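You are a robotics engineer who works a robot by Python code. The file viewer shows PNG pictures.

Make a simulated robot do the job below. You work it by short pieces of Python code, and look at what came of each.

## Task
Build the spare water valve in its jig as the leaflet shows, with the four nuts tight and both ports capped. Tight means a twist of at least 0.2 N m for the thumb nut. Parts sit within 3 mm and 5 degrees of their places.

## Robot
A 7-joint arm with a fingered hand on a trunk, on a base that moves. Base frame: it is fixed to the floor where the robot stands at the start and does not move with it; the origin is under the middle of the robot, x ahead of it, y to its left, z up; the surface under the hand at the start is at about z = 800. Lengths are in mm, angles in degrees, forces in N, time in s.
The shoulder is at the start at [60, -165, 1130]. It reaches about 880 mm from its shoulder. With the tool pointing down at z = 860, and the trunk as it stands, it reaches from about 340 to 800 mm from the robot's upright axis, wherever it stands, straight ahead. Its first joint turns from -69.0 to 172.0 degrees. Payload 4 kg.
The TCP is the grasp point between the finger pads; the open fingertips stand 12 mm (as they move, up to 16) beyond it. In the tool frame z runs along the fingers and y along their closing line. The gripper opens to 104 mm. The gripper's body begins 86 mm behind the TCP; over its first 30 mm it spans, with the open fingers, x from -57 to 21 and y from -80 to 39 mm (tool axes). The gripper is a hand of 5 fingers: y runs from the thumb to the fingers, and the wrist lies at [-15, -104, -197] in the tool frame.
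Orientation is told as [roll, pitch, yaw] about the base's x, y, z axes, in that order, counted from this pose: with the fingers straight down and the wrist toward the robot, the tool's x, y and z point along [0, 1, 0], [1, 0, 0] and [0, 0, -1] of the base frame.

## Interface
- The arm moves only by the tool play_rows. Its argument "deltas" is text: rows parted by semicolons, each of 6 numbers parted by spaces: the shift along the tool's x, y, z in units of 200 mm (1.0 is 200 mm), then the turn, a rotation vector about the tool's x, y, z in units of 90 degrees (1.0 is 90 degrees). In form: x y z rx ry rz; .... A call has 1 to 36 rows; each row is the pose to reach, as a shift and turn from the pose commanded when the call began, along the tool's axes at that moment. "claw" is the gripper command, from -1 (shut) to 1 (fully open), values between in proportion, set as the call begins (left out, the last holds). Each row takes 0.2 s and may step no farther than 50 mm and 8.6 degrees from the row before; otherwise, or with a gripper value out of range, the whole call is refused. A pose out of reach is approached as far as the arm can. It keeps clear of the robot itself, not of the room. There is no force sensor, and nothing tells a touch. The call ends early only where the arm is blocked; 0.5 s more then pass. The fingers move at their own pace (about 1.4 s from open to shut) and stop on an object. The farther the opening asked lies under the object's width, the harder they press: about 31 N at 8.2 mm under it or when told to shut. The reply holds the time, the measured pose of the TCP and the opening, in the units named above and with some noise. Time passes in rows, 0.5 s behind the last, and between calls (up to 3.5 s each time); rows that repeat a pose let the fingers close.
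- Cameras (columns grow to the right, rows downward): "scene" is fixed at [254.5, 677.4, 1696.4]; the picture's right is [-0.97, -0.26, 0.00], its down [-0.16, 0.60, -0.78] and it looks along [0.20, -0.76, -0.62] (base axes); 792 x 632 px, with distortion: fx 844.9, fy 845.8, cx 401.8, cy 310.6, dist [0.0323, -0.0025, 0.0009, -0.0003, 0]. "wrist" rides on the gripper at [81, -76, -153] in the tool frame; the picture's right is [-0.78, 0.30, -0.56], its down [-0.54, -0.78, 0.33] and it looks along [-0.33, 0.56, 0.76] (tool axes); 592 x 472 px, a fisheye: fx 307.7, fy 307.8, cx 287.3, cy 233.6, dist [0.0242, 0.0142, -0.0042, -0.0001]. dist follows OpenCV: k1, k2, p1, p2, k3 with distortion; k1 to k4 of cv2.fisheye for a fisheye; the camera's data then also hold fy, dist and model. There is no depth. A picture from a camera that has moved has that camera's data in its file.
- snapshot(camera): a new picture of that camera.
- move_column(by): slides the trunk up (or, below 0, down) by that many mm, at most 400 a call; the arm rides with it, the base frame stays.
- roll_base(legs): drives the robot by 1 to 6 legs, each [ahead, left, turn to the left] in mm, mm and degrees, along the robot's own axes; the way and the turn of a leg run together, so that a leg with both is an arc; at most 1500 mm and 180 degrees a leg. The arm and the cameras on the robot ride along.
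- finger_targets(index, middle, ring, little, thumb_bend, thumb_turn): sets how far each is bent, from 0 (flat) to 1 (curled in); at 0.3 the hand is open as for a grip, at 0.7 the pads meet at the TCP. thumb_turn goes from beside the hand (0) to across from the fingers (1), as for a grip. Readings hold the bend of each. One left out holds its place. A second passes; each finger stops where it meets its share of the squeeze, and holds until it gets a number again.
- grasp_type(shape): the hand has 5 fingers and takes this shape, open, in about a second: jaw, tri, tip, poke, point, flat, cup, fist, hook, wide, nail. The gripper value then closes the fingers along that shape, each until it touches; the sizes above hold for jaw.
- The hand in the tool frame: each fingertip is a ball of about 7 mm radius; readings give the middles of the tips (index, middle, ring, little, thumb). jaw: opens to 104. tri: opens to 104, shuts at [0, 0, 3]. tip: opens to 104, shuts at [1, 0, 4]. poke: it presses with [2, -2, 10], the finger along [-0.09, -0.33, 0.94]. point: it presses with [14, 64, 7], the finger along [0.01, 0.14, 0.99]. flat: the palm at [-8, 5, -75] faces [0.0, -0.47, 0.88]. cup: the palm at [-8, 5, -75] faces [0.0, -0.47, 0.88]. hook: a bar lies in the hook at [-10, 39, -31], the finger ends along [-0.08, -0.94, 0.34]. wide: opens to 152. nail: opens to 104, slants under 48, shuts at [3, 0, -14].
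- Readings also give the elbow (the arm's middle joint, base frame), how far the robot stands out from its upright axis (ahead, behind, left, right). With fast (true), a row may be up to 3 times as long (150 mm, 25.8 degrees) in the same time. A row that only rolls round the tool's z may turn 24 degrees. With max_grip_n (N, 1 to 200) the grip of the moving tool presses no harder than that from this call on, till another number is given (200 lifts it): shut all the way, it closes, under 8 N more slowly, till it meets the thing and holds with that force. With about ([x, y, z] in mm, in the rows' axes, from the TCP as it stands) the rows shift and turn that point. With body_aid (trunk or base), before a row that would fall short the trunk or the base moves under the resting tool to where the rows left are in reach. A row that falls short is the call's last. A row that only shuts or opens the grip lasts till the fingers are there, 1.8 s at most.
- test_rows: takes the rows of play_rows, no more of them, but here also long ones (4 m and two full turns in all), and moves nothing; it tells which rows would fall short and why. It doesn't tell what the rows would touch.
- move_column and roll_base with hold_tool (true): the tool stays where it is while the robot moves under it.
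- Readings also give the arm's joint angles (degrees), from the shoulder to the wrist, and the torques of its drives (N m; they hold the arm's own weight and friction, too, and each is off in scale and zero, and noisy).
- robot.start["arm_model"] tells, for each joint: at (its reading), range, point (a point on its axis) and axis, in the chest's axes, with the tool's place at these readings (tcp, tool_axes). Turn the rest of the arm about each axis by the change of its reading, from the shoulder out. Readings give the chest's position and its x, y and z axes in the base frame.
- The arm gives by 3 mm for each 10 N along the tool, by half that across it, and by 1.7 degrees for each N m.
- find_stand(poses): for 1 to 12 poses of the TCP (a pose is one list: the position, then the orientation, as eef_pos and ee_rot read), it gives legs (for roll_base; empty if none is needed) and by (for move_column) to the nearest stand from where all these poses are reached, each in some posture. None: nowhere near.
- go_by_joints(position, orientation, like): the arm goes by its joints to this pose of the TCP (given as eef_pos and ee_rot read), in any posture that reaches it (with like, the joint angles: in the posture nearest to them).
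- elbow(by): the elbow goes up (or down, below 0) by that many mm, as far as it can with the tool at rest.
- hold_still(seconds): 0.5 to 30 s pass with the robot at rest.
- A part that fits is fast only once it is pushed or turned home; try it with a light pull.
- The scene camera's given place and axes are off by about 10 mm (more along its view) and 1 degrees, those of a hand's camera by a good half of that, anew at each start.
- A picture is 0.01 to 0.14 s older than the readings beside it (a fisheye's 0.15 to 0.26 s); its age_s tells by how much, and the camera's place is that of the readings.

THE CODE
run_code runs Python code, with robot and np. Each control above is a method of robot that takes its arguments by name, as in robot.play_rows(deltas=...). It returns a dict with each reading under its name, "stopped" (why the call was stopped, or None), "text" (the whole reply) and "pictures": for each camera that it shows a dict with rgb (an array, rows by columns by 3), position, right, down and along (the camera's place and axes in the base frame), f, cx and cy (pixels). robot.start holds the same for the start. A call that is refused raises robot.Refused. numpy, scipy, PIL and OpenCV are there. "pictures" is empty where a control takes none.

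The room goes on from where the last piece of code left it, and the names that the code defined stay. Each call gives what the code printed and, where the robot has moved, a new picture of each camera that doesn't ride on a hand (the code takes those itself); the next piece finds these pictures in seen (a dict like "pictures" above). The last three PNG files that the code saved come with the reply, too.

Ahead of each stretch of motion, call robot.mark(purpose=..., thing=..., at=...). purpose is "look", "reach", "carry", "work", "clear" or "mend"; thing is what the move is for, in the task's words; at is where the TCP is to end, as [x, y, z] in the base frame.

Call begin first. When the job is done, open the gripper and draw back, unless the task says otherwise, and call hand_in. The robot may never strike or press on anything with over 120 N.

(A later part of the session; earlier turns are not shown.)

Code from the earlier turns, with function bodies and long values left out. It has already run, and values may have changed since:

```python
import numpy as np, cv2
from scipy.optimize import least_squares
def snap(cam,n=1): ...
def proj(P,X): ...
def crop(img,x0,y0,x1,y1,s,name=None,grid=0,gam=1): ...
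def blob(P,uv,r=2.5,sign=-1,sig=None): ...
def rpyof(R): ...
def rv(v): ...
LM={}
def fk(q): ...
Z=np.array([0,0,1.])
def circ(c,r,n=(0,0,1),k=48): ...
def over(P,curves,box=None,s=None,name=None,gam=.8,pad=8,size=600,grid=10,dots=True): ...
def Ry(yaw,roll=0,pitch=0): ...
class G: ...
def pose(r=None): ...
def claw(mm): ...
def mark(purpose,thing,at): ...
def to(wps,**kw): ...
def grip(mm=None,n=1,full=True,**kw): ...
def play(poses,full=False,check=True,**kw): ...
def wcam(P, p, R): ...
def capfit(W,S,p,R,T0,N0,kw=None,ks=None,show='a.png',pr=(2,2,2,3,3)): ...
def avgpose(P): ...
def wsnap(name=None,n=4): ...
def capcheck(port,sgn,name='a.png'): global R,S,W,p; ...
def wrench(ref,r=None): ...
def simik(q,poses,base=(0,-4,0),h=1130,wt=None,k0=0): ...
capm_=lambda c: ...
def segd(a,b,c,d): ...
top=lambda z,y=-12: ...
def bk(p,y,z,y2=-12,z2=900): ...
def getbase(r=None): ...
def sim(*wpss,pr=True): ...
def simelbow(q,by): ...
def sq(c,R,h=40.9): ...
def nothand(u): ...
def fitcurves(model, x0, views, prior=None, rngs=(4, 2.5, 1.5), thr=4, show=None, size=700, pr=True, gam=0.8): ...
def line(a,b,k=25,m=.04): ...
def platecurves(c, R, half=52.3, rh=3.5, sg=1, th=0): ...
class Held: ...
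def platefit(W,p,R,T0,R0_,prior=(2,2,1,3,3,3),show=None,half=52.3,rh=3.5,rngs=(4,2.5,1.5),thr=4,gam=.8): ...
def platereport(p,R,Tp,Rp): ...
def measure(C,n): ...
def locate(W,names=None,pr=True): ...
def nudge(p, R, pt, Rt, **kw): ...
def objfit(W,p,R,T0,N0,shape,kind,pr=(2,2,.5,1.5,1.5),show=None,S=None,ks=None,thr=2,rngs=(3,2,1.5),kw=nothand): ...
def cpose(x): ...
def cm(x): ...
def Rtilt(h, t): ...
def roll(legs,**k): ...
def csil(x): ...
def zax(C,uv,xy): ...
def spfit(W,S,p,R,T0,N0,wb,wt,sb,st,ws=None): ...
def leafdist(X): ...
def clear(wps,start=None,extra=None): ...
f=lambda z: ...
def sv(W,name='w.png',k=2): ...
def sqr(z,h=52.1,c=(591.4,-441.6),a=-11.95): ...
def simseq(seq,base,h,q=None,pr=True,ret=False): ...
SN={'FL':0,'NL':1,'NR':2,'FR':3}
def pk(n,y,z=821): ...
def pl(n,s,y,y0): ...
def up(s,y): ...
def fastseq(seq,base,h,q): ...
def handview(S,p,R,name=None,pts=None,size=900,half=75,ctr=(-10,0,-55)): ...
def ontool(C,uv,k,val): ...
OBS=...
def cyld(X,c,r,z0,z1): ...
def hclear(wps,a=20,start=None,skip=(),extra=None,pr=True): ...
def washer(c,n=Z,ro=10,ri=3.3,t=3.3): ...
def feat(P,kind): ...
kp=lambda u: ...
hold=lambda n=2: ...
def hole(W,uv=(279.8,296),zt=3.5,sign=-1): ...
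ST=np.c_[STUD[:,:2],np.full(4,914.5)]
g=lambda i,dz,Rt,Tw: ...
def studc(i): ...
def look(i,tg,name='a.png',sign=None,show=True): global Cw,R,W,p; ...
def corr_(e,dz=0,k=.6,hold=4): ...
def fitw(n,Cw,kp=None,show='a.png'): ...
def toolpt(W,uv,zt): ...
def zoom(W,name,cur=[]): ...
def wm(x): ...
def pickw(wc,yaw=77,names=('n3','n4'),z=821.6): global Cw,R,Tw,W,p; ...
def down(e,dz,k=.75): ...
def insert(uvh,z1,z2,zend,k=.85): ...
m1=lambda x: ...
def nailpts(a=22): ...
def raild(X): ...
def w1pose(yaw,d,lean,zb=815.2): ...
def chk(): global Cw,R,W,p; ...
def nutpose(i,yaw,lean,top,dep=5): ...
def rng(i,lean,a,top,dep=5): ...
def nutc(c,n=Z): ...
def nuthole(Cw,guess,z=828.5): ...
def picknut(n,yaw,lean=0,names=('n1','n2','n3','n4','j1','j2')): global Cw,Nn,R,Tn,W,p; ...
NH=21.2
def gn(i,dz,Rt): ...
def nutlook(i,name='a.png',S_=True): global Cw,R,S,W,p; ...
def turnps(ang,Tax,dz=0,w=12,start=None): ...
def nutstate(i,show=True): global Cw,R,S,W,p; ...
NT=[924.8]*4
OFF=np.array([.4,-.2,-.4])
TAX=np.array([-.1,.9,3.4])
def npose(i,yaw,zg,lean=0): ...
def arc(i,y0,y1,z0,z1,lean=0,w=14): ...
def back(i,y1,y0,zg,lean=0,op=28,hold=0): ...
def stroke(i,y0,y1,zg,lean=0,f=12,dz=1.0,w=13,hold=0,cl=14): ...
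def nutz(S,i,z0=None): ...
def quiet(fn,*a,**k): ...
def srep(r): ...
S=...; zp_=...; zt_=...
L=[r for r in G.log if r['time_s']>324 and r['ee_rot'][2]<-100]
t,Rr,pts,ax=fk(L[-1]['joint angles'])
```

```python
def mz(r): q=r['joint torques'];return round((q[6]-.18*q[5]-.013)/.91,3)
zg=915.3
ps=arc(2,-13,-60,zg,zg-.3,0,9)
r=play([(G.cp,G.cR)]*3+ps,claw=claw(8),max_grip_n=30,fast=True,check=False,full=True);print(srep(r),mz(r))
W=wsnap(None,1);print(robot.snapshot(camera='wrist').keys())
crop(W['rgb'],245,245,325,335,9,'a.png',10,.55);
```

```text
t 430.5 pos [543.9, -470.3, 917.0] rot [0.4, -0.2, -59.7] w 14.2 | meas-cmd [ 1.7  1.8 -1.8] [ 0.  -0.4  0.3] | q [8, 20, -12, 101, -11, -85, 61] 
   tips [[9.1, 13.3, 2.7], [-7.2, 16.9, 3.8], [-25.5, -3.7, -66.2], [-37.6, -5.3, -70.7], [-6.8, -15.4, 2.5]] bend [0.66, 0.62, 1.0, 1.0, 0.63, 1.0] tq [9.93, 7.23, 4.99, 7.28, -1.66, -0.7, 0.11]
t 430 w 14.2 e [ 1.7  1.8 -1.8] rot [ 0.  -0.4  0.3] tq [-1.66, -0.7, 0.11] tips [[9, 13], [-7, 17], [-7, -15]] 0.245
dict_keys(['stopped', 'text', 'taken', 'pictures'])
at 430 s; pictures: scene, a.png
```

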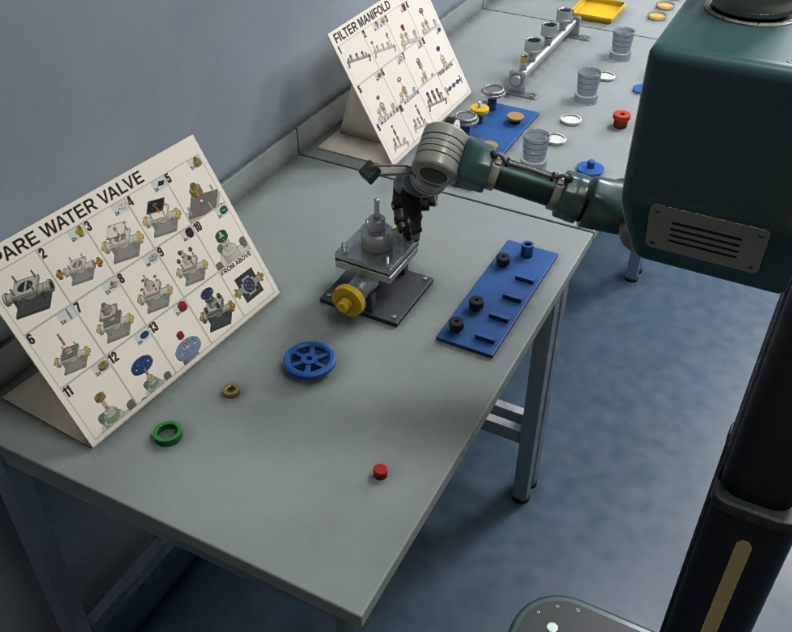

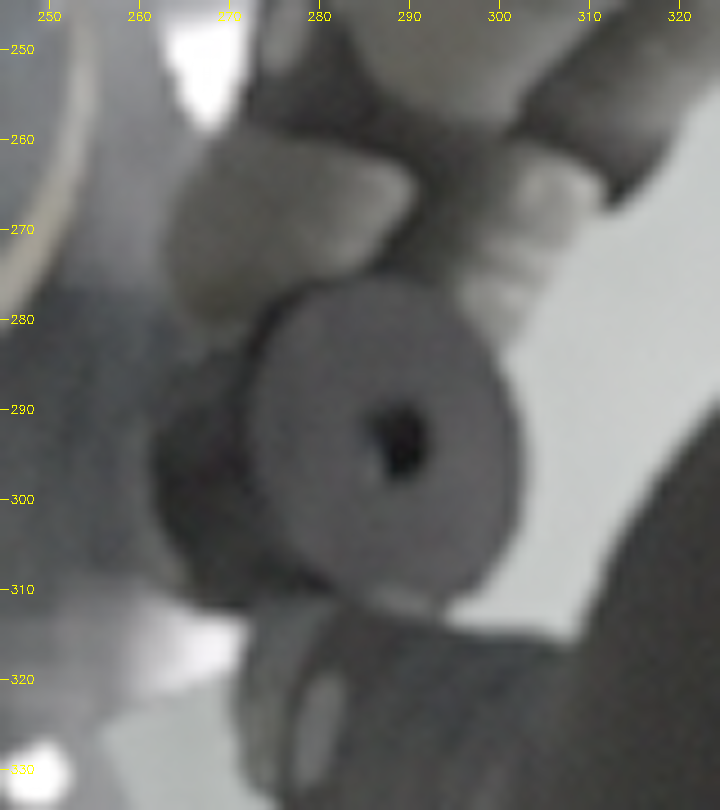

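```python
LG=[r for r in G.log if 'joint torques' in r and r['gripper_width']>24 and r['time_s']>10]
def gravfeat(r):
    t,Rr,pts,ax=fk(r['joint angles']);gz=np.array([0,0,1.]);F=[]
    for j in (4,5,6):
        F.append(np.r_[[ax[j]@np.cross(Rr[:,k],gz) for k in range(3)],ax[j]@np.cross((t-pts[j])/1000,gz)])
    return np.array(F)
FF=np.array([gravfeat(r) for r in LG]);TT=np.array([r['joint torques'][4:] for r in LG]);print(len(LG))
def gm(x,F): return (F@x[:4])*np.r_[x[4],1,x[5]]+x[6:9]
o=least_squares(lambda x:np.r_[((gm(x,FF)-TT)/[.05,.05,.035]).ravel(),(x[4:6]-1)/.1],np.r_[0,0,0,5,1,1,0,0,0],loss='cauchy');GX=o.x
print(np.round(GX,3),np.median(np.abs(gm(GX,FF)-TT),0)*1.48)
def twist(r,at=None,pr=False):
    t,Rr,pts,ax=fk(r['joint angles']);d=(np.array(r['joint torques'][4:])-gm(GX,gravfeat(r)))/np.r_[GX[4],1,GX[5]]
    c=t+Rr@TAX;A=np.array([np.r_[np.cross(ax[j],c-pts[j])/1000,ax[j]] for j in (4,5,6)])
    P_=np.diag(np.array([6,6,6,.05,.05,.6])**2);N_=np.diag(np.array([.05,.05,.035])**2);K_=P_@A.T@np.linalg.inv(A@P_@A.T+N_);x=K_@d;sd=np.sqrt(np.diag(P_-K_@A@P_))
    return round(-x[5],2),round(sd[5],2),np.round(x[:3],0).tolist()
for r in [r for r in G.log if r['time_s']>324 and r['gripper_width']<24]: print(r['time_s'],twist(r))
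```

```text
106
[ -5.46 -37.64 -71.61 367.74   1.     0.99  -0.02  -0.07  -0.03] [0.1  0.1  0.05]
325.6 (np.float64(-0.01), np.float64(0.05), [-1.0, 2.0, -1.0])
331.2 (np.float64(0.04), np.float64(0.05), [1.0, 2.0, -1.0])
336.9 (np.float64(0.08), np.float64(0.05), [-2.0, 1.0, -1.0])
342.5 (np.float64(0.08), np.float64(0.05), [-1.0, 2.0, -1.0])
348.3 (np.float64(-0.04), np.float64(0.05), [-1.0, 2.0, -1.0])
354.2 (np.float64(0.04), np.float64(0.05), [-1.0, 1.0, -0.0])
360.1 (np.float64(-0.06), np.float64(0.05), [-1.0, 1.0, -0.0])
365.5 (np.float64(-0.02), np.float64(0.05), [-1.0, 2.0, -1.0])
371.6 (np.float64(0.02), np.float64(0.05), [-1.0, -0.0, 0.0])
377.4 (np.float64(0.03), np.float64(0.05), [-2.0, 1.0, -1.0])
383.4 (np.float64(0.06), np.float64(0.05), [-0.0, 3.0, -1.0])
389.1 (np.float64(0.05), np.float64(0.05), [-2.0, -0.0, 0.0])
394.9 (np.float64(0.02), np.float64(0.05), [0.0, 0.0, -0.0])
400.6 (np.float64(0.1), np.float64(0.05), [1.0, 2.0, -1.0])
406.8 (np.float64(0.13), np.float64(0.05), [-1.0, 2.0, -1.0])
412.6 (np.float64(0.03), np.float64(0.05), [-1.0, 2.0, -1.0])
418.6 (np.float64(0.16), np.float64(0.05), [-4.0, 0.0, -0.0])
424.6 (np.float64(0.15), np.float64(0.05), [-4.0, 2.0, -1.0])
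430.5 (np.float64(0.35), np.float64(0.05), [-3.0, -5.0, 0.0])
at 430 s; pictures: none, as the robot has not moved
```

```python
mark('clear','thumb nut',[543,-473,950])
OBS['NRn']=(ST[2][:2],12,900,921.6);del OBS['n3']
play([(G.cp,G.cR)]+[(G.cp+[0,0,z],G.cR) for z in (5,16)],claw=claw(33),max_grip_n=20)
mark('reach','thumb nut',[435,-368,825])
G.op=OFF.copy();G.oR=np.eye(3)
Rl=lambda y,l:Ry(y)@rv([0,l,0])
pt=np.r_[LM['n1'][:2],821.6]-Rl(5,-10)@TAX
wps=[(np.r_[530,-472,955],Ry(-52)),(np.r_[465,-410,925],Rl(-15,-6)),(pt+[0,0,55],Rl(5,-10)),(pt+[0,0,27],Rl(5,-10))]
hclear(wps,a=24);sim(wps)
to(wps,v=36,w=8,hold=3)
W=wsnap('n1a',8);p,R=locate(W,['n1','n2','j1','j2','wheel']);Cw=wcam(W,p,R);print(p,rpyof(R))
over(Cw,nutc(LM['n1']),size=600,gam=.5,name='a.png',pad=25);
q=None;cur=None
b,h=getbase()
simseq([('pick',[(pt,Rl(5,-10))]),('FL',[(np.r_[450,-368,930],Rl(5,-10)),(np.r_[600,-370,965],Rl(0,-10)),npose(0,0,918,-10)]),('turn',arc(0,0,-100,918,918,-10)),('back',arc(0,-100,0,918,918,-10))],b,h)
for a_ in (17,21.3): hclear([(a+OFF,b) for a,b in arc(0,1,-99,915.3,915.3,-10)],a=a_,start=npose(0,1,915.3,-10),skip=list(SN))
clear([(a+OFF,b) for a,b in arc(0,1,-99,915.3,915.3,-10)],start=npose(0,1,915.3,-10))
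```

```text
t 432.4 pos [543.2, -471.4, 934.1] rot [0.2, 0.0, -60.0] w 33.9 | meas-cmd [ 1.   0.7 -0.7] [ 0.1 -0.2 -0. ] | q [9, 20, -12, 103, -11, -88, 60] 
  clearance [(np.float64(11.0), 'NRn', 'ix', [538, -472, 941]), (np.float64(14.8), 'n1', 'ix', [434, -367, 852]), (np.float64(21.1), 'NR', 'ix', [510, -453, 946])]
  0      [-13, 40, -26, 114, 3, -51, 25] margin j4 24  elbz 1068 sp 217 elb [36, -473, 1111]
t 435.3 pos [433.8, -367.7, 851.5] rot [-9.9, 0.0, 4.9] w 33.9 | meas-cmd [ 0.  -0.5 -0.8] [ 0.1  0.  -0.1] | q [-13, 39, -26, 114, 2, -51, 26] 
  locate ['j1', 'wheel'] [ 0.16  0.86 -0.59 -0.    0.03  0.03] res 0.48
[ 433.97 -366.11  850.35] [-9.86 -0.01  4.89]
  pick   [-13, 38, -27, 109, 1, -47, 25] margin j4 35  elbz 1104 sp 278 elb [37, -464, 1104]
  FL     [23, 28, -29, 89, 17, -62, 14] margin j4 21  elbz 1096 sp 151 elb [220, -453, 1102]
  turn   [41, -2, -14, 50, -28, -105, 92] margin j6 10  elbz 1082 sp 155 elb [357, -308, 1132]
  back   [23, 28, -29, 89, 17, -62, 13] margin j6 12  elbz 1081 sp 151 elb [220, -451, 1101]
  clearance [(np.float64(4.8), 'dome', 'md', [641, -409, 919]), (np.float64(6.3), 'neck', 'rg', [641, -409, 919]), (np.float64(8.4), 'dome2', 'md', [641, -409, 919])]
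  clearance [(np.float64(3.9), 'dome', 'md', [641, -409, 919]), (np.float64(6.3), 'neck', 'rg', [641, -409, 919]), (np.float64(7.7), 'dome2', 'md', [641, -409, 919])]
leaflet clearance [129.0, 126.0, 109.0, 141.0, 133.0, 100.0, 163.0, 237.0, 174.0]
at 435 s; pictures: scene, a.png
```

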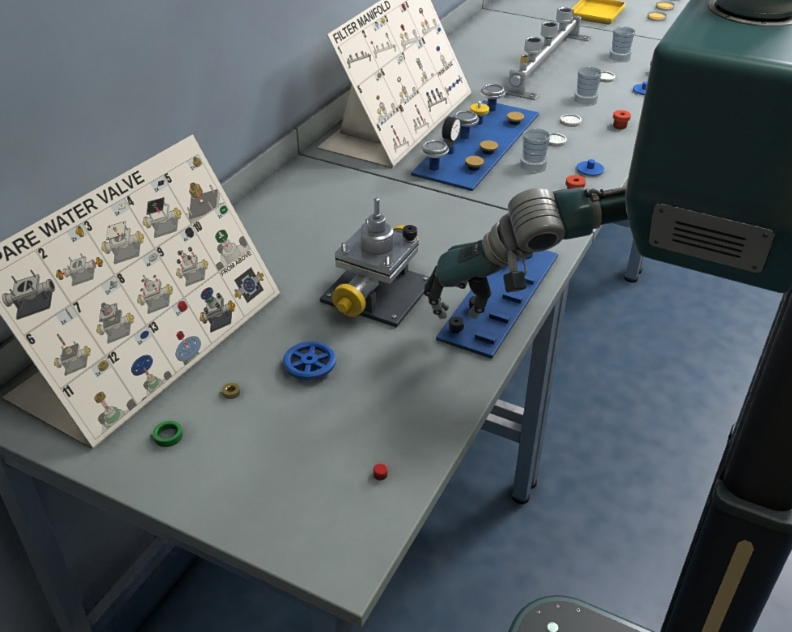

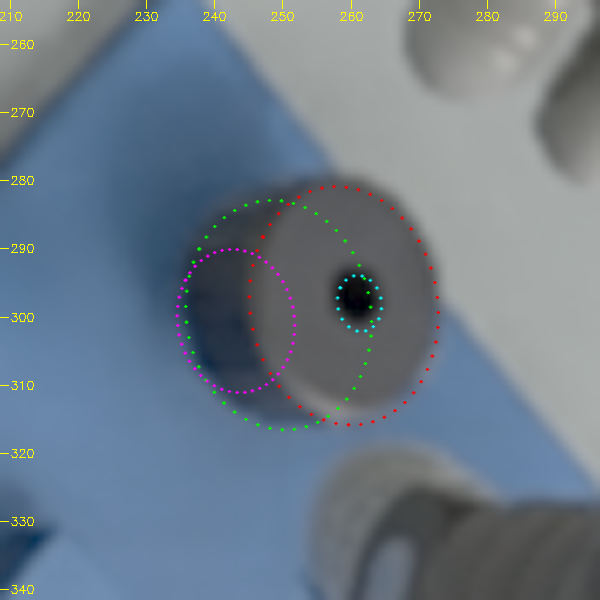

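```python
def picknut(n,yaw,lean=0,names=('n1','n2','n4','j1','j2','wheel')):
    global W,p,R,Cw,Tn,Nn
    c,u=nuthole(Cw,LM[n]);print('nut',c-LM[n])
    Rt=Ry(yaw)@rv([0,lean,0]);pt=np.r_[c[:2],821.8]-Rt@np.r_[-.3,1.5,3.4]
    G.op=p-G.cp; G.oR=R@G.cR.T
    to([(pt+[0,0,14],Rt),(pt,Rt)],v=9,hold=3)
    W=wsnap(None,4);p,R=locate(W,[k for k in names if k!=n]);Cw=wcam(W,p,R);c2,u=nuthole(Cw,c);e=p-pt-(c2-c);print('err',np.round(e,1))
    if np.abs(e[:2]).max()>1.6 or abs(e[2])>1.5: play([(G.cp-e*[.6,.6,.8],G.cR)]*2)
    grip(16,n=3,max_grip_n=7)
    W=wsnap(None,4);p,R=locate(W,[k for k in names if k!=n]);Cw=wcam(W,p,R);c3,u=nuthole(Cw,c2);Tn=R.T@(c3-p);Nn=R.T@Z;print('moved',np.round(c3-c2,1),'in hand',Tn,u)
    over(Cw,nutc(c3),size=700,gam=.5,name='a.png',pad=14)
picknut('n1',5,-10)
```

```text
nut [0.36 0.72 0.05]
t 437.0 pos [434.3, -368.4, 825.5] rot [-9.9, -0.1, 4.8] w 33.9 | meas-cmd [ 0.6 -0.7 -1.6] [ 0.2 -0.1 -0.3] | q [-13, 37, -27, 109, 1, -48, 25] 
  locate ['n4', 'j1', 'wheel'] [-0.32  0.6  -0.26 -0.02  0.02  0.01] res 0.98
err [ 0.9 -0.5  0.7]
t 438.8 pos [434.3, -368.5, 825.5] rot [-9.9, 0.0, 4.8] w 21.1 | meas-cmd [ 0.6 -0.8 -1.6] [ 0.2  0.  -0.3] | q [-13, 37, -27, 109, 1, -48, 25] 
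   tips [[7.8, 14.1, 4.5], [-8.0, 15.5, 3.6], [-23.4, -7.2, -63.5], [-36.1, -7.4, -68.3], [-0.4, -18.5, 2.0]] bend [0.64, 0.64, 1.0, 1.0, 0.61, 1.0] tq [4.05, 6.79, 4.02, 6.49, -0.37, 0.49, 0.01]
  locate ['n2', 'n4', 'j1', 'wheel'] [-0.33  0.52 -0.27 -0.02  0.04 -0.01] res 0.87
moved [-0.5 -0.2  0. ] in hand [-0.78  0.18 -2.7 ] [283.95 294.06]
at 439 s; pictures: scene, a.png
```

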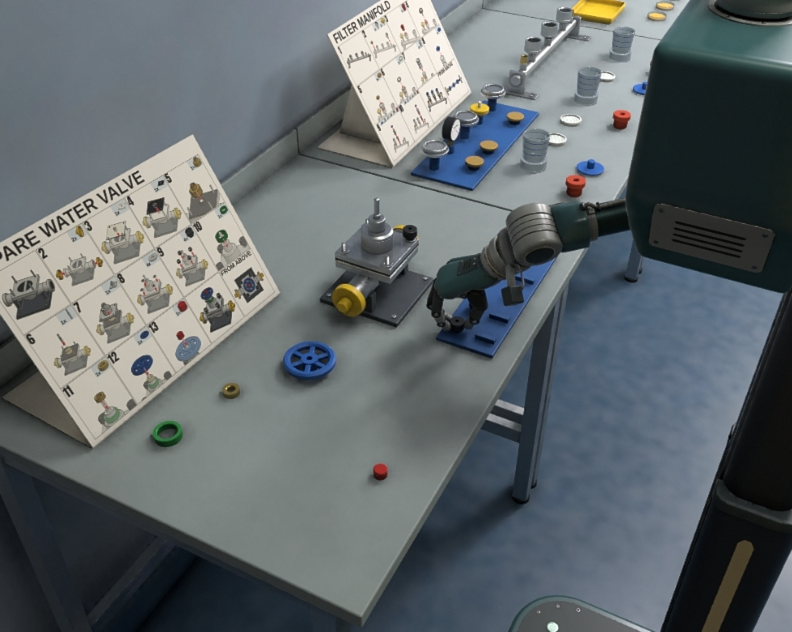

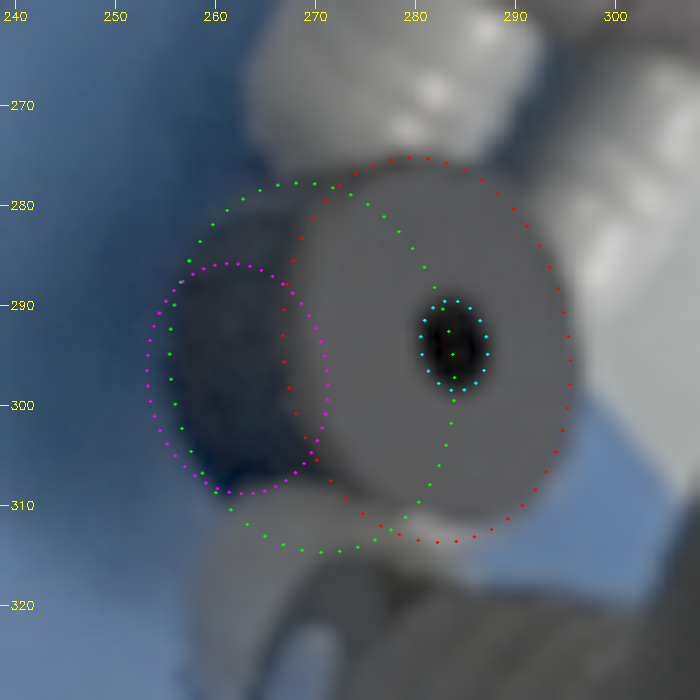

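```python
mark('carry','thumb nut',[640,-410,922])
G.op=OFF.copy();G.oR=np.eye(3)
Rt=Rl(0,-10)
wps=[(G.cp+G.op+[0,0,28],G.cR),(np.r_[490,-366,945],Rl(4,-10)),(np.r_[600,-372,962],Rl(1,-10)),(gn(0,30,Rt)+[0,12,0],Rt),(gn(0,24,Rt),Rt),(gn(0,5,Rt),Rt)]
hclear(wps,a=18,skip=('n1',),extra=circ(Tn-NH*Nn,8));sim(wps)
to(wps,v=34,w=7,hold=4,full=True)
del OBS['n1'];LMS=['j1','j2','j4','wheel','n2','n4']
nutlook(0)
```

```text
clearance [(np.float64(6.5), 'FL', 'part', [640, -410, 938]), (np.float64(10.5), 'dome', 'th', [640, -410, 938]), (np.float64(12.6), 'dome2', 'th', [640, -410, 938])]
  0      [23, 29, -29, 91, 18, -64, 13] margin j4 24  elbz 1097 sp 164 elb [223, -455, 1105]
t 441.9 pos [640.0, -410.5, 938.5] rot [-9.8, -0.2, 0.1] w 21.1 | meas-cmd [ 0.6 -1.   0.2] [ 0.2 -0.2  0.1] | q [23, 29, -28, 92, 17, -65, 14] 
   tips [[7.8, 14.1, 4.5], [-8.0, 15.5, 3.6], [-25.1, -5.6, -65.0], [-37.7, -5.9, -71.3], [-0.4, -18.5, 2.0]] bend [0.64, 0.64, 1.0, 1.0, 0.61, 1.0] tq [12.5, 5.75, 4.96, 6.49, -0.37, 0.56, 0.01]
  locate ['j1', 'j2', 'j4', 'wheel'] [ 0.78  0.59  0.38  0.05 -0.04 -0.07] res 0.33
foot - stud [1.11 0.6  5.87] top z 941.6 axis [-0.3 -0.1]
at 442 s; pictures: scene, a.png
```

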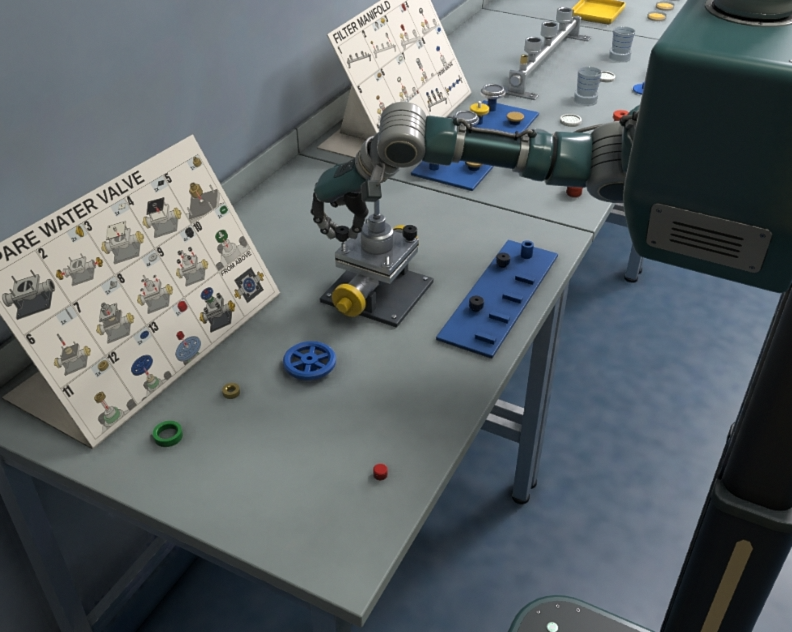

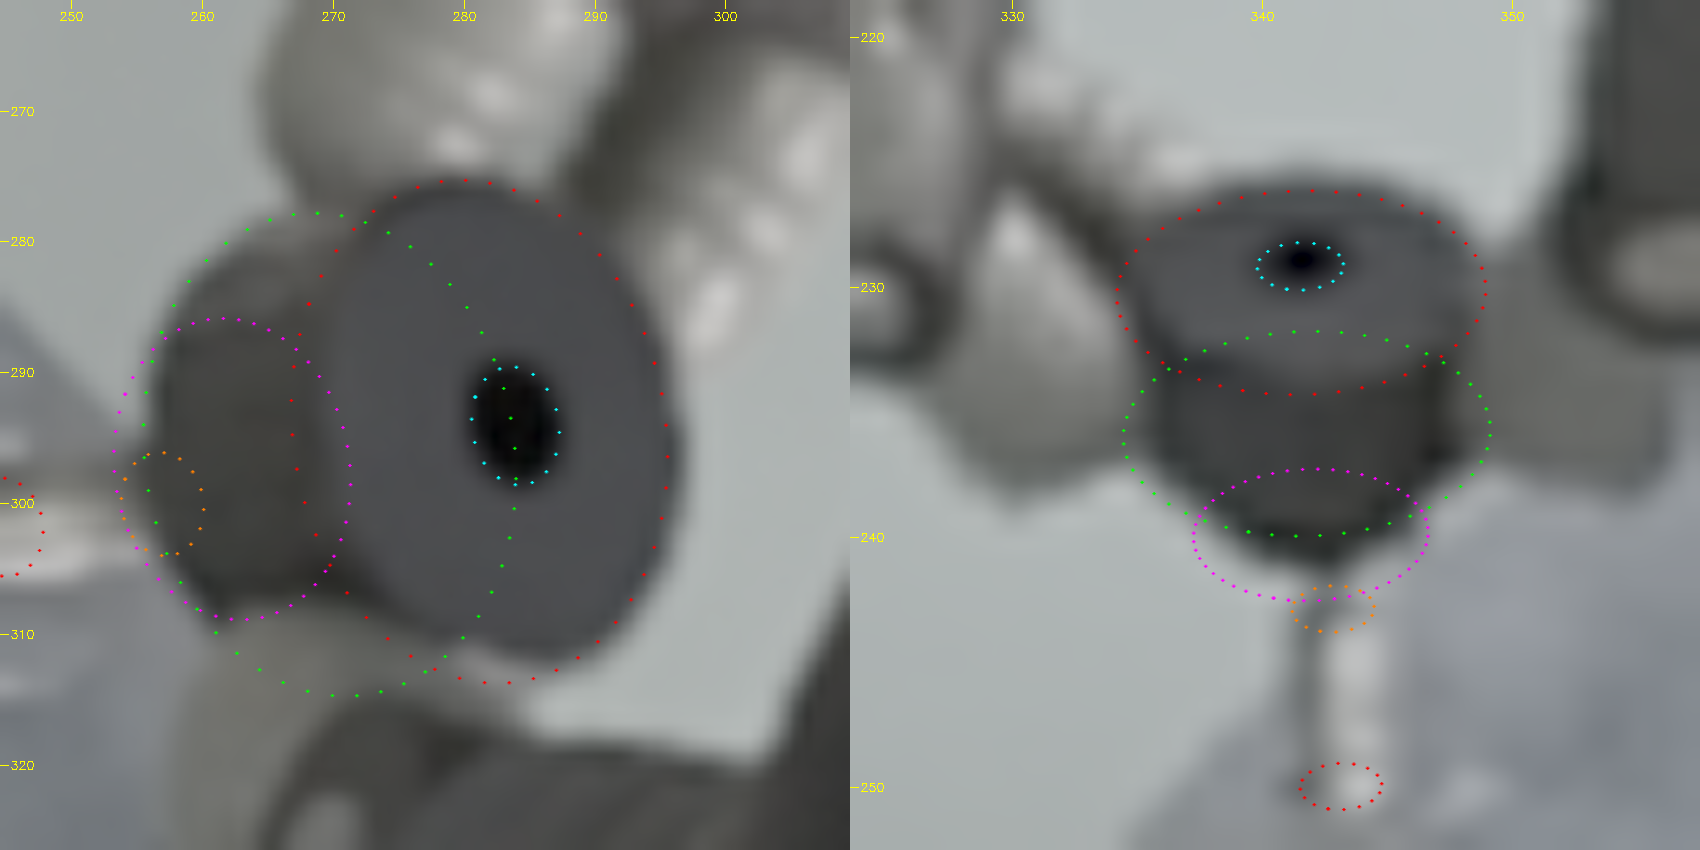

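```python
def nuterr(i):
    global W,p,R,Cw
    W=wsnap(None,5);p,R=locate(W,LMS,False);Cw=wcam(W,p,R);e=p+R@(Tn-NH*Nn)-ST[i];print('  foot-stud',np.round(e,2),'hole px',np.round(blob(Cw,proj(Cw,p+R@Tn)[0],3.8,-1)-proj(Cw,p+R@Tn)[0],1));return e
e=p+R@(Tn-NH*Nn)-ST[0]
c0=G.cp-np.r_[e[:2]*.65,0];play([(c0-[0,0,z],G.cR) for z in (1.5,3.8,3.8,3.8,3.8,3.8)])
e=nuterr(0);ref=G.r
if np.hypot(*e[:2])<1.0:
    c0=G.cp-np.r_[e[:2]*.6,0];D=e[2]+12.6
    play([(c0-[0,0,z],G.cR) for z in (1,2.5,4.5,7,10,D-2,D,D,D,D,D)],full=True);print(wrench(ref))
    e=nuterr(0)
nutlook(0)
```

```text
t 443.2 pos [639.8, -411.1, 934.5] rot [-9.8, -0.2, 0.1] w 21.0 | meas-cmd [ 1.2 -1.2 -0. ] [ 0.2 -0.2  0.1] | q [23, 29, -28, 91, 17, -64, 14] 
  foot-stud [-0.24 -0.44  1.52] hole px [0.3 0.1]
t 445.5 pos [639.8, -410.1, 921.4] rot [-9.8, -0.4, 0.0] w 21.3 | meas-cmd [ 1.  -0.5  1. ] [ 0.2 -0.4  0. ] | q [22, 28, -29, 89, 16, -62, 14] 
   tips [[7.7, 14.5, 2.9], [-8.0, 15.5, 3.6], [-24.8, -4.2, -65.2], [-37.7, -5.9, -71.3], [-0.4, -18.5, 2.0]] bend [0.64, 0.64, 1.0, 1.0, 0.61, 1.0] tq [10.81, 5.31, 4.45, 4.37, -0.21, 0.09, -0.08]
(array([ 0.3, -0.5, -5.3]), array([0.01, 0.01, 0.03]))
  foot-stud [  0.29   0.47 -11.66] hole px [1.2 0.1]
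  locate ['j1', 'j2', 'j4', 'wheel'] [ 0.2   0.27  0.1   0.04 -0.01 -0.05] res 0.31
foot - stud [  0.29   0.47 -11.66] top z 924.0 axis [-0.4 -0.1]
at 446 s; pictures: scene, a.png
```

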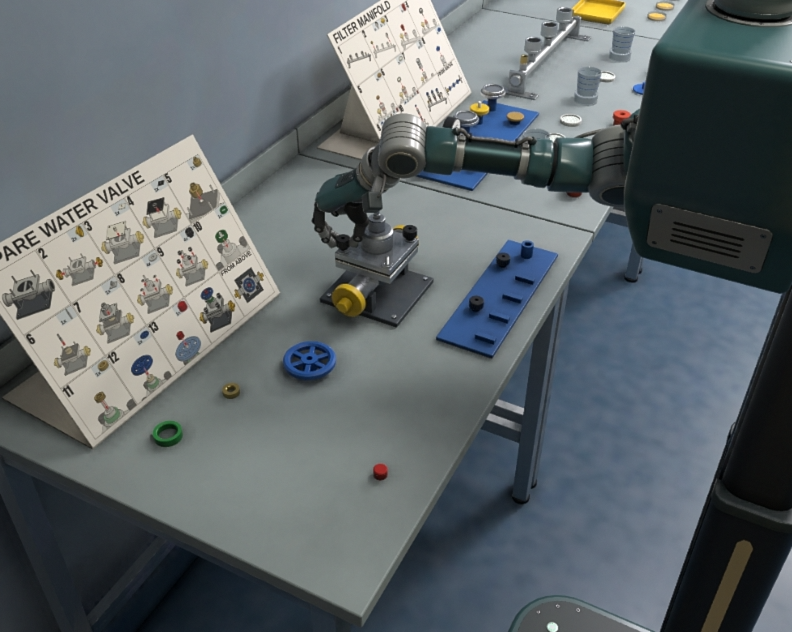

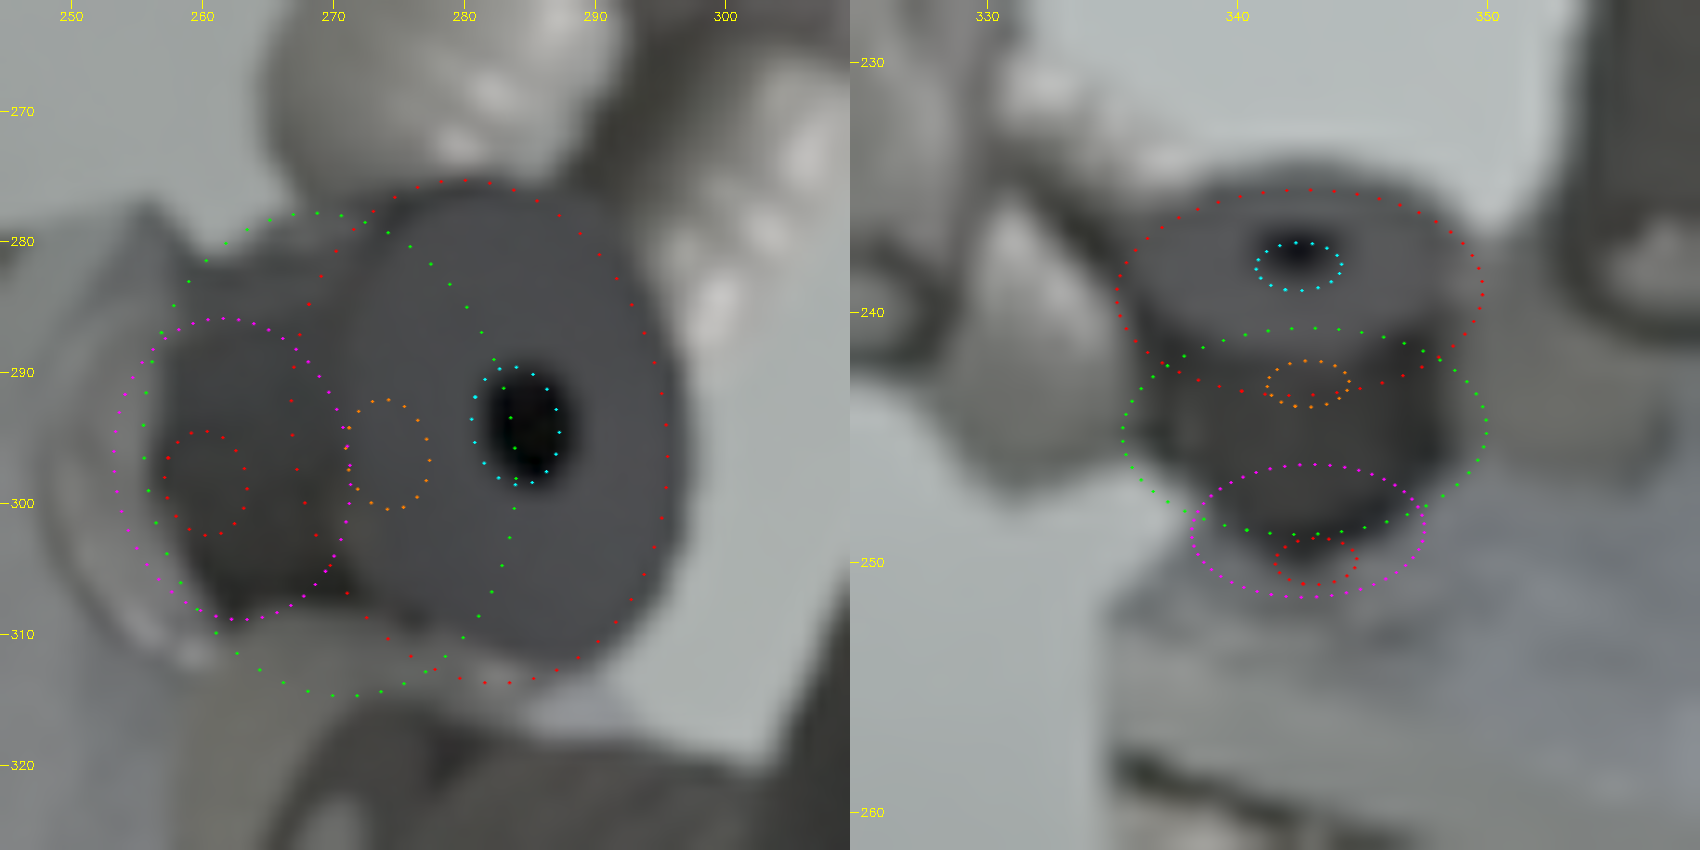

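```python
mark('work','thumb nut',[640,-410,918])
NT[0]=925.2;print(nutz(S,0))
Tax=R.T@(np.r_[ST[0][:2],p[2]-3]-p);print(Tax)
ps=turnps(-99,Tax,-.3,w=8.3)
r=play(ps+ps[-1:],full=True);print(twist(r))
S=snap('scene',6);p,R=pose();handview(S,p,R,'b.png',half=55,size=800,ctr=(-15,0,-35))
r=back(0,-99,1,918.6,-10,hold=1);print(twist(r));S=snap('scene',6);print(nutz(S,0))
```

```text
(np.float64(924.83), array([342.4 , 237.64]))
[-0.22  0.    3.08]
t 448.4 pos [640.5, -410.7, 920.2] rot [-9.6, 0.1, -98.8] w 21.3 | meas-cmd [ 1.  -0.2  0.1] [ 0.  -0.4  0.2] | q [40, 0, -17, 53, -25, -106, 92] 
   tips [[7.7, 14.5, 2.9], [-9.4, 14.1, 3.1], [-24.8, -4.2, -65.2], [-37.7, -5.9, -71.3], [-0.4, -18.5, 2.0]] bend [0.65, 0.65, 1.0, 1.0, 0.61, 1.0] tq [16.15, 0.31, 1.96, 5.85, -0.56, -0.23, 0.06]
(np.float64(0.07), np.float64(0.05), [0.0, 1.0, -0.0])
t 451.2 pos [638.7, -408.6, 921.8] rot [-10.1, -0.5, 1.0] w 30.5 | meas-cmd [ 0.1  0.6 -0.5] [-0.1 -0.5 -0. ] | q [24, 31, -32, 90, 18, -61, 16] 
(np.float64(-0.03), np.float64(0.05), [0.0, 0.0, 0.0])
(np.float64(924.51), array([342.51, 237.8 ]))
at 451 s; pictures: scene, b.png
```

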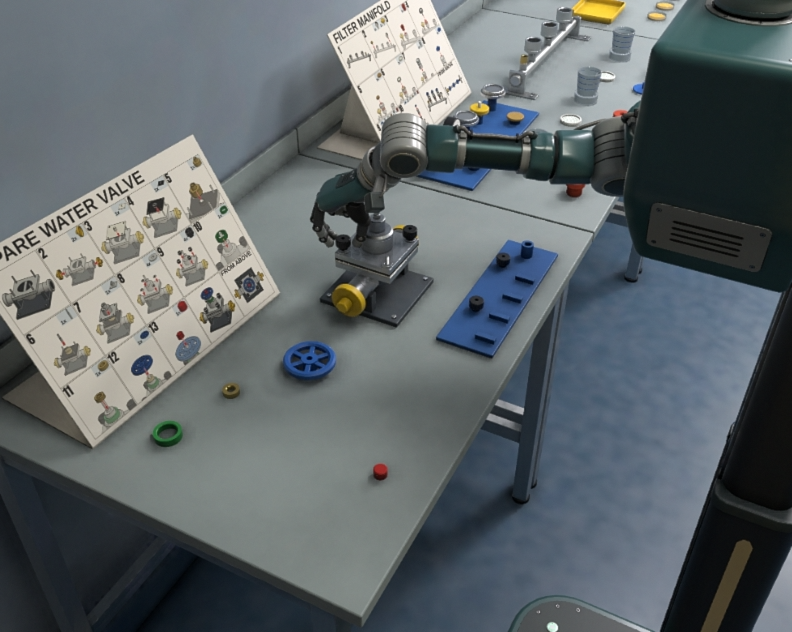

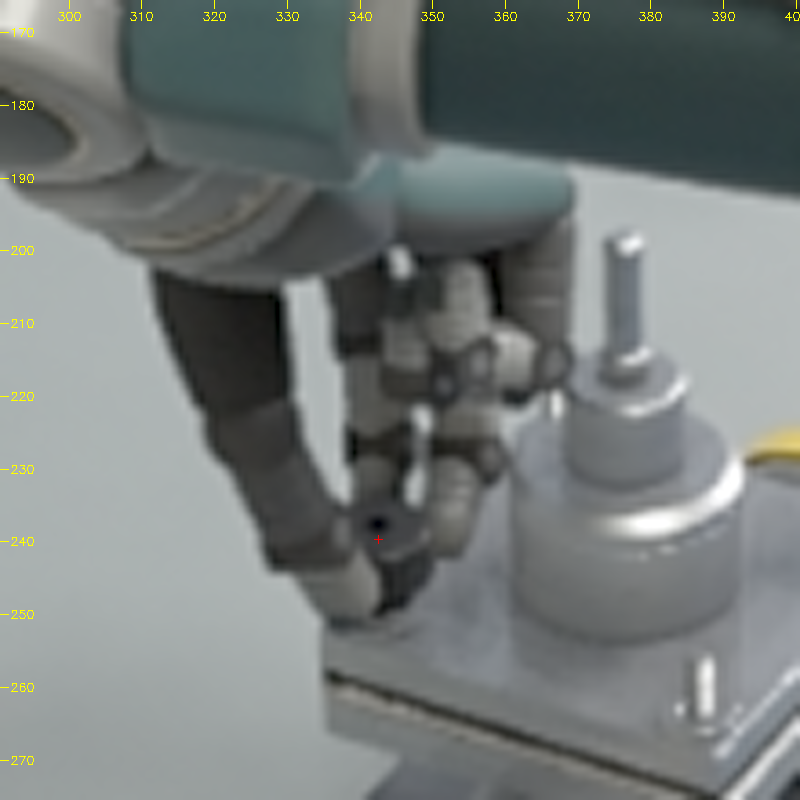

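```python
def back(i,y1,y0,zg,lean=0,op=28,hold=0,w=20):
    z0=(G.cp+OFF+G.cR@TAX)[2];ps=arc(i,y1,y0,z0,zg,lean,w=w)
    return play([(G.cp,G.cR)]+ps+ps[-1:]*hold,claw=claw(op),max_grip_n=20,fast=True,check=False)
def stroke(i,y0,y1,zg,lean=0,f=12,dz=1.0,w=13,hold=0,cl=14,n0=2):
    ps=arc(i,y0,y1,zg,zg-dz,lean,w)
    return play([(G.cp,G.cR)]*n0+ps+ps[-1:]*hold,claw=claw(cl),max_grip_n=f,fast=True,check=False,full=True)
def rundown(i,y0,y1,lean,n,ztop,see=True):
    for k in range(n):
        zg=ztop-6.3
        r=quiet(stroke,i,y0,y1,zg,lean,f=13,dz=.7,w=17);tw=twist(r);ztop-=abs(y1-y0)/360*.95
        quiet(back,i,y1,y0,ztop-6.3,lean)
        s=''
        if see: s=nutz(snap('scene',4),i,ztop)
        print(k,'t %.0f'%r['time_s'],'w',r['gripper_width'],'twist',tw[0],tw[2],'exp %.2f'%ztop,s)
        if tw[0]>.17 or np.abs(tw[2]).max()>12: break
    return ztop
zt_=rundown(0,1,-99,-10,13,924.6)
```

```text
0 t 454 w 20.2 twist 0.05 [0.0, 1.0, -1.0] exp 924.34 (np.float64(924.35), array([342.46, 237.89]))
1 t 460 w 16.7 twist 0.07 [0.0, 3.0, -2.0] exp 924.07 (np.float64(924.15), array([342.45, 237.99]))
2 t 465 w 18.5 twist -0.07 [-2.0, -1.0, 1.0] exp 923.81 (np.float64(923.87), array([342.47, 238.13]))
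3 t 470 w 18.4 twist 0.08 [1.0, 2.0, -1.0] exp 923.54 (np.float64(923.55), array([342.46, 238.29]))
4 t 476 w 19.3 twist 0.03 [-2.0, 0.0, -0.0] exp 923.28 (np.float64(923.28), array([342.43, 238.43]))
5 t 481 w 19.0 twist -0.03 [-2.0, 1.0, -1.0] exp 923.02 (np.float64(922.91), array([342.55, 238.61]))
6 t 486 w 17.7 twist -0.0 [-1.0, 0.0, -0.0] exp 922.75 (np.float64(922.68), array([342.39, 238.74]))
7 t 492 w 17.4 twist 0.07 [-1.0, -1.0, 0.0] exp 922.49 (np.float64(922.5), array([342.46, 238.82]))
8 t 497 w 20.2 twist 0.05 [1.0, -1.0, 1.0] exp 922.22 (np.float64(922.35), array([342.51, 238.9 ]))
9 t 502 w 20.6 twist 0.11 [2.0, 0.0, -0.0] exp 921.96 (np.float64(922.12), array([342.41, 239.02]))
10 t 508 w 18.2 twist 0.09 [2.0, -0.0, -0.0] exp 921.70 (np.float64(921.85), array([342.55, 239.15]))
11 t 514 w 17.5 twist -0.02 [0.0, 0.0, -0.0] exp 921.43 (np.float64(921.59), array([342.7 , 239.28]))
12 t 519 w 19.9 twist 0.08 [2.0, 1.0, -1.0] exp 921.17 (np.float64(921.44), array([342.5 , 239.36]))
at 521 s; pictures: scene
```

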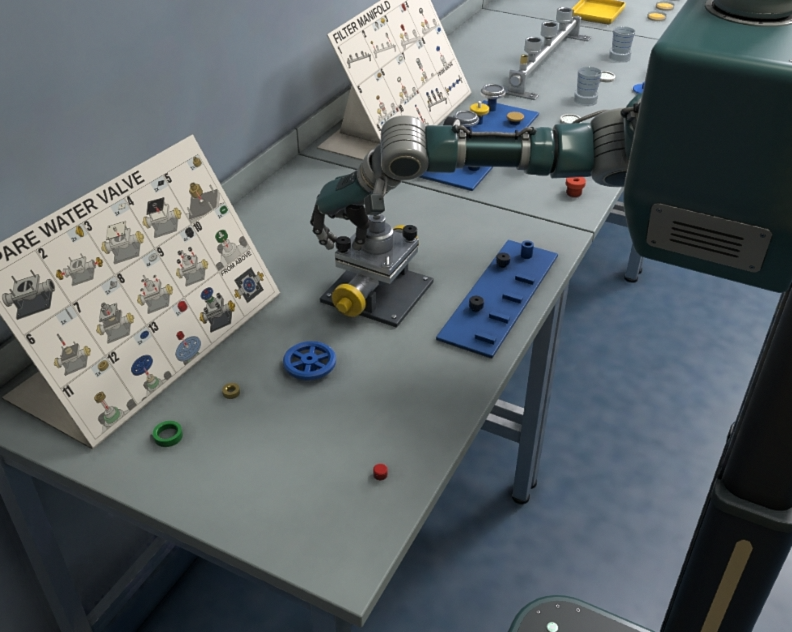

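```python
def tighten(i,y0,y1,lean,zg=915.2,nmax=4,thr=.27,see=True):
    ym=(y0+y1)/2
    for k in range(nmax):
        for j,(a,b_) in enumerate(((y0,ym),(ym,y1))):
            ps=arc(i,a,b_,zg-.2*j,zg-.2*j-.2,lean,10)
            r=quiet(play,[(G.cp,G.cR)]*(3 if j==0 else 0)+ps,claw=claw(8),max_grip_n=30,fast=True,check=False);tw=twist(r)
            print(k,j,srep(r),'twist',tw)
            if tw[0]>thr: return b_
        quiet(back,i,y1,y0,zg,lean)
        if see: print('    ',nutz(snap('scene',6),i,921.3))
    return None
ye=tighten(0,1,-99,-10,nmax=3)
```

```text
0 0 t 524 w 13.7 e [ 0.8  0.5 -2.8] rot [-0.1 -0.2 -0.1] tq [-1.07, 0.32, 0.08] tips [[10, 15], [-10, 15], [-1, -16]] twist (np.float64(0.07), np.float64(0.05), [1.0, -1.0, 1.0])
0 1 t 526 w 14.3 e [ 0.7 -0.2 -2.7] rot [ 0.1 -0.2 -0. ] tq [-0.89, -0.31, 0.0] tips [[8, 16], [-11, 14], [-1, -16]] twist (np.float64(-0.02), np.float64(0.05), [0.0, -1.0, 0.0])
     (np.float64(921.02), array([342.48, 239.57]))
1 0 t 531 w 14.2 e [ 1.2  0.9 -2.9] rot [ 0.2 -0.5 -0.5] tq [-1.62, -0.39, -0.08] tips [[8, 11], [-10, 15], [-2, -15]] twist (np.float64(0.05), np.float64(0.05), [-1.0, -4.0, 1.0])
1 1 t 533 w 13.8 e [ 3.2 -0.1 -2. ] rot [ 0.1 -0.5 -0. ] tq [-1.66, -1.9, -0.01] tips [[9, 11], [-10, 15], [-3, -16]] twist (np.float64(0.19), np.float64(0.05), [-6.0, -5.0, 3.0])
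     (np.float64(920.92), array([342.65, 239.62]))
2 0 t 538 w 12.8 e [ 1.8 -0.1 -2.3] rot [-0.  -0.3  0.4] tq [-1.14, -0.44, 0.06] tips [[8, 13], [-10, 14], [-5, -16]] twist (np.float64(0.2), np.float64(0.05), [-1.0, -2.0, 0.0])
2 1 t 540 w 8.9 e [ 5.6 -5.7 -0.9] rot [-0.1 -0.7 -0.2] tq [1.1, -3.36, -0.58] tips [[8, 7], [-9, 12], [11, 4]] twist (np.float64(0.04), np.float64(0.05), [-15.0, 5.0, -2.0])
     (np.float64(920.91), array([342.64, 239.62]))
at 543 s; pictures: scene
```

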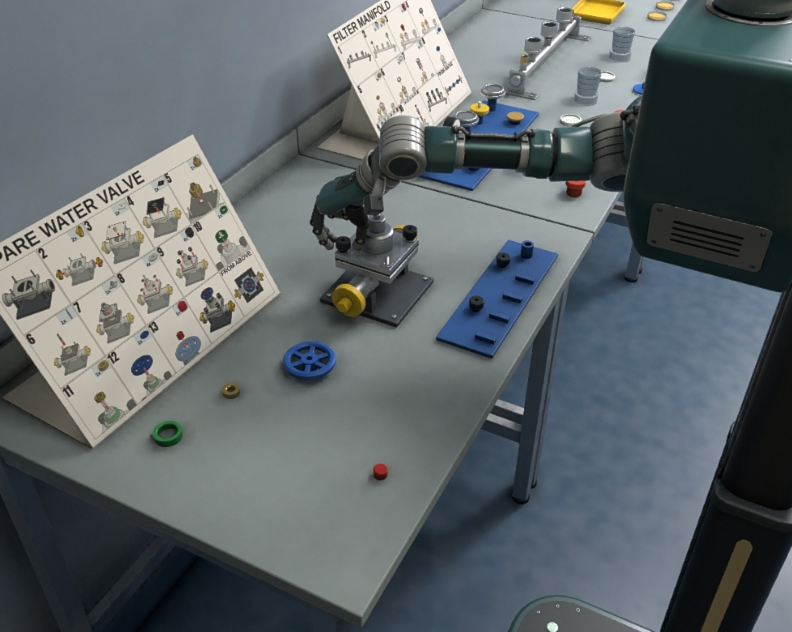

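```python
def firm(i,y0,lean,zg=916.2,ang=39,n=3,f=28,cl=9):
    ps=[npose(i,y0-ang*s,zg,lean) for s in np.linspace(0,1,n+1)]
    r=quiet(play,[ps[0]]*3+ps[1:],claw=claw(cl),max_grip_n=f,fast=True,check=False);tw=twist(r);print(srep(r),'twist',tw);return tw[0]
tw=firm(0,1,-10)
W=wsnap(None,1);crop(W['rgb'],245,245,325,335,8,'a.png',10,.55);
```

```text
t 545 w 14.3 e [ 1.7  1.4 -2.8] rot [-0.  -0.4  0. ] tq [-1.4, -0.21, 0.09] tips [[9, 13], [-8, 16], [-5, -15]] twist (np.float64(0.23), np.float64(0.05), [-0.0, -3.0, 1.0])
at 545 s; pictures: scene, a.png
```

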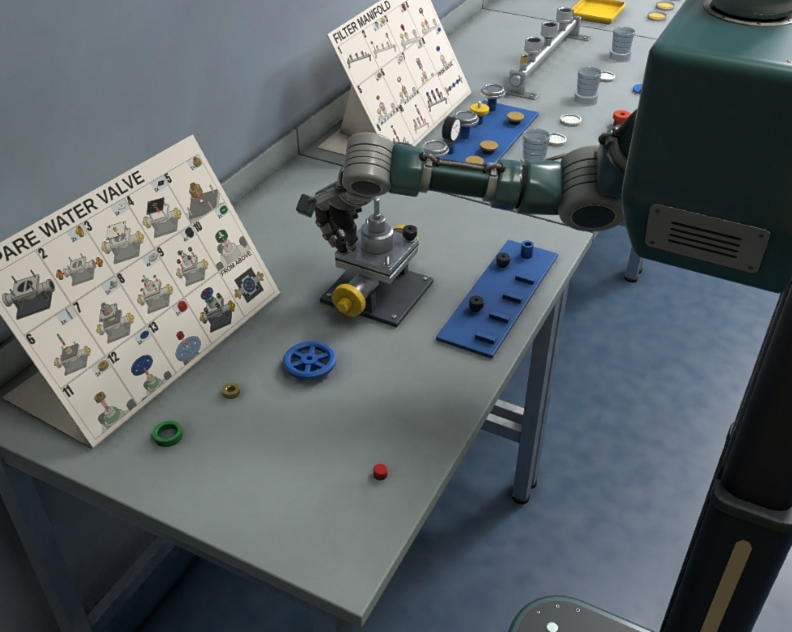

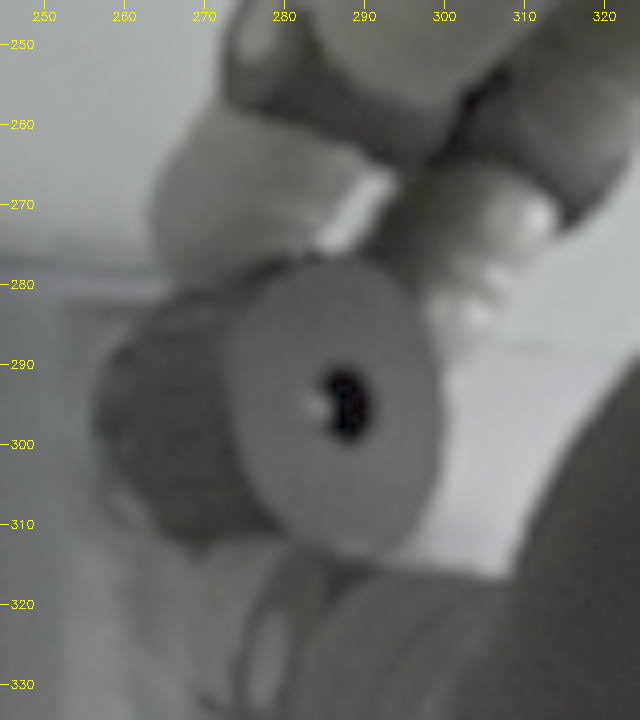

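```python
for k in range(2):
    r=robot.hold_still(seconds=.5);G.r=r;print(r['time_s'],srep(r),twist(r))
```

```text
545.2 t 545 w 14.7 e [ 1.4  1.6 -2.3] rot [ 0.  -0.3  0.2] tq [-1.43, -0.33, 0.03] tips [[9, 15], [-10, 16], [-2, -16]] (np.float64(0.19), np.float64(0.05), [-1.0, -4.0, 1.0])
545.7 t 546 w 15.5 e [ 0.6  0.8 -1.6] rot [ 0.  -0.3  0.2] tq [-1.38, -0.13, 0.09] tips [[9, 14], [-9, 16], [-1, -16]] (np.float64(0.22), np.float64(0.05), [-0.0, -3.0, 1.0])
at 546 s; pictures: scene
```

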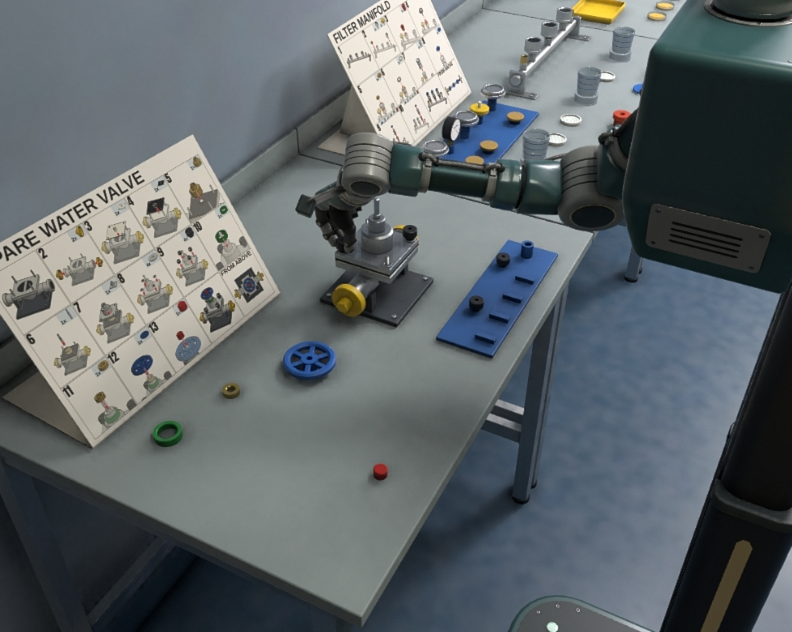

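```python
r=robot.test_rows(deltas='0 0 0 0 0 0');print(r.keys());print(r['text'][:900])
```

```text
dict_keys(['stopped', 'text', 'every row is in reach', 'fingertips at the last pose, as now bent (base frame)', 'pictures'])
every row is in reach
fingertips at the last pose, as now bent (base frame): [[657.0, -411.0, 914.0], [646.0, -426.0, 916.0], [628.0, -417.0, 987.0], [621.0, -425.0, 994.0], [627.0, -400.0, 916.0]]
at 546 s; pictures: scene
```

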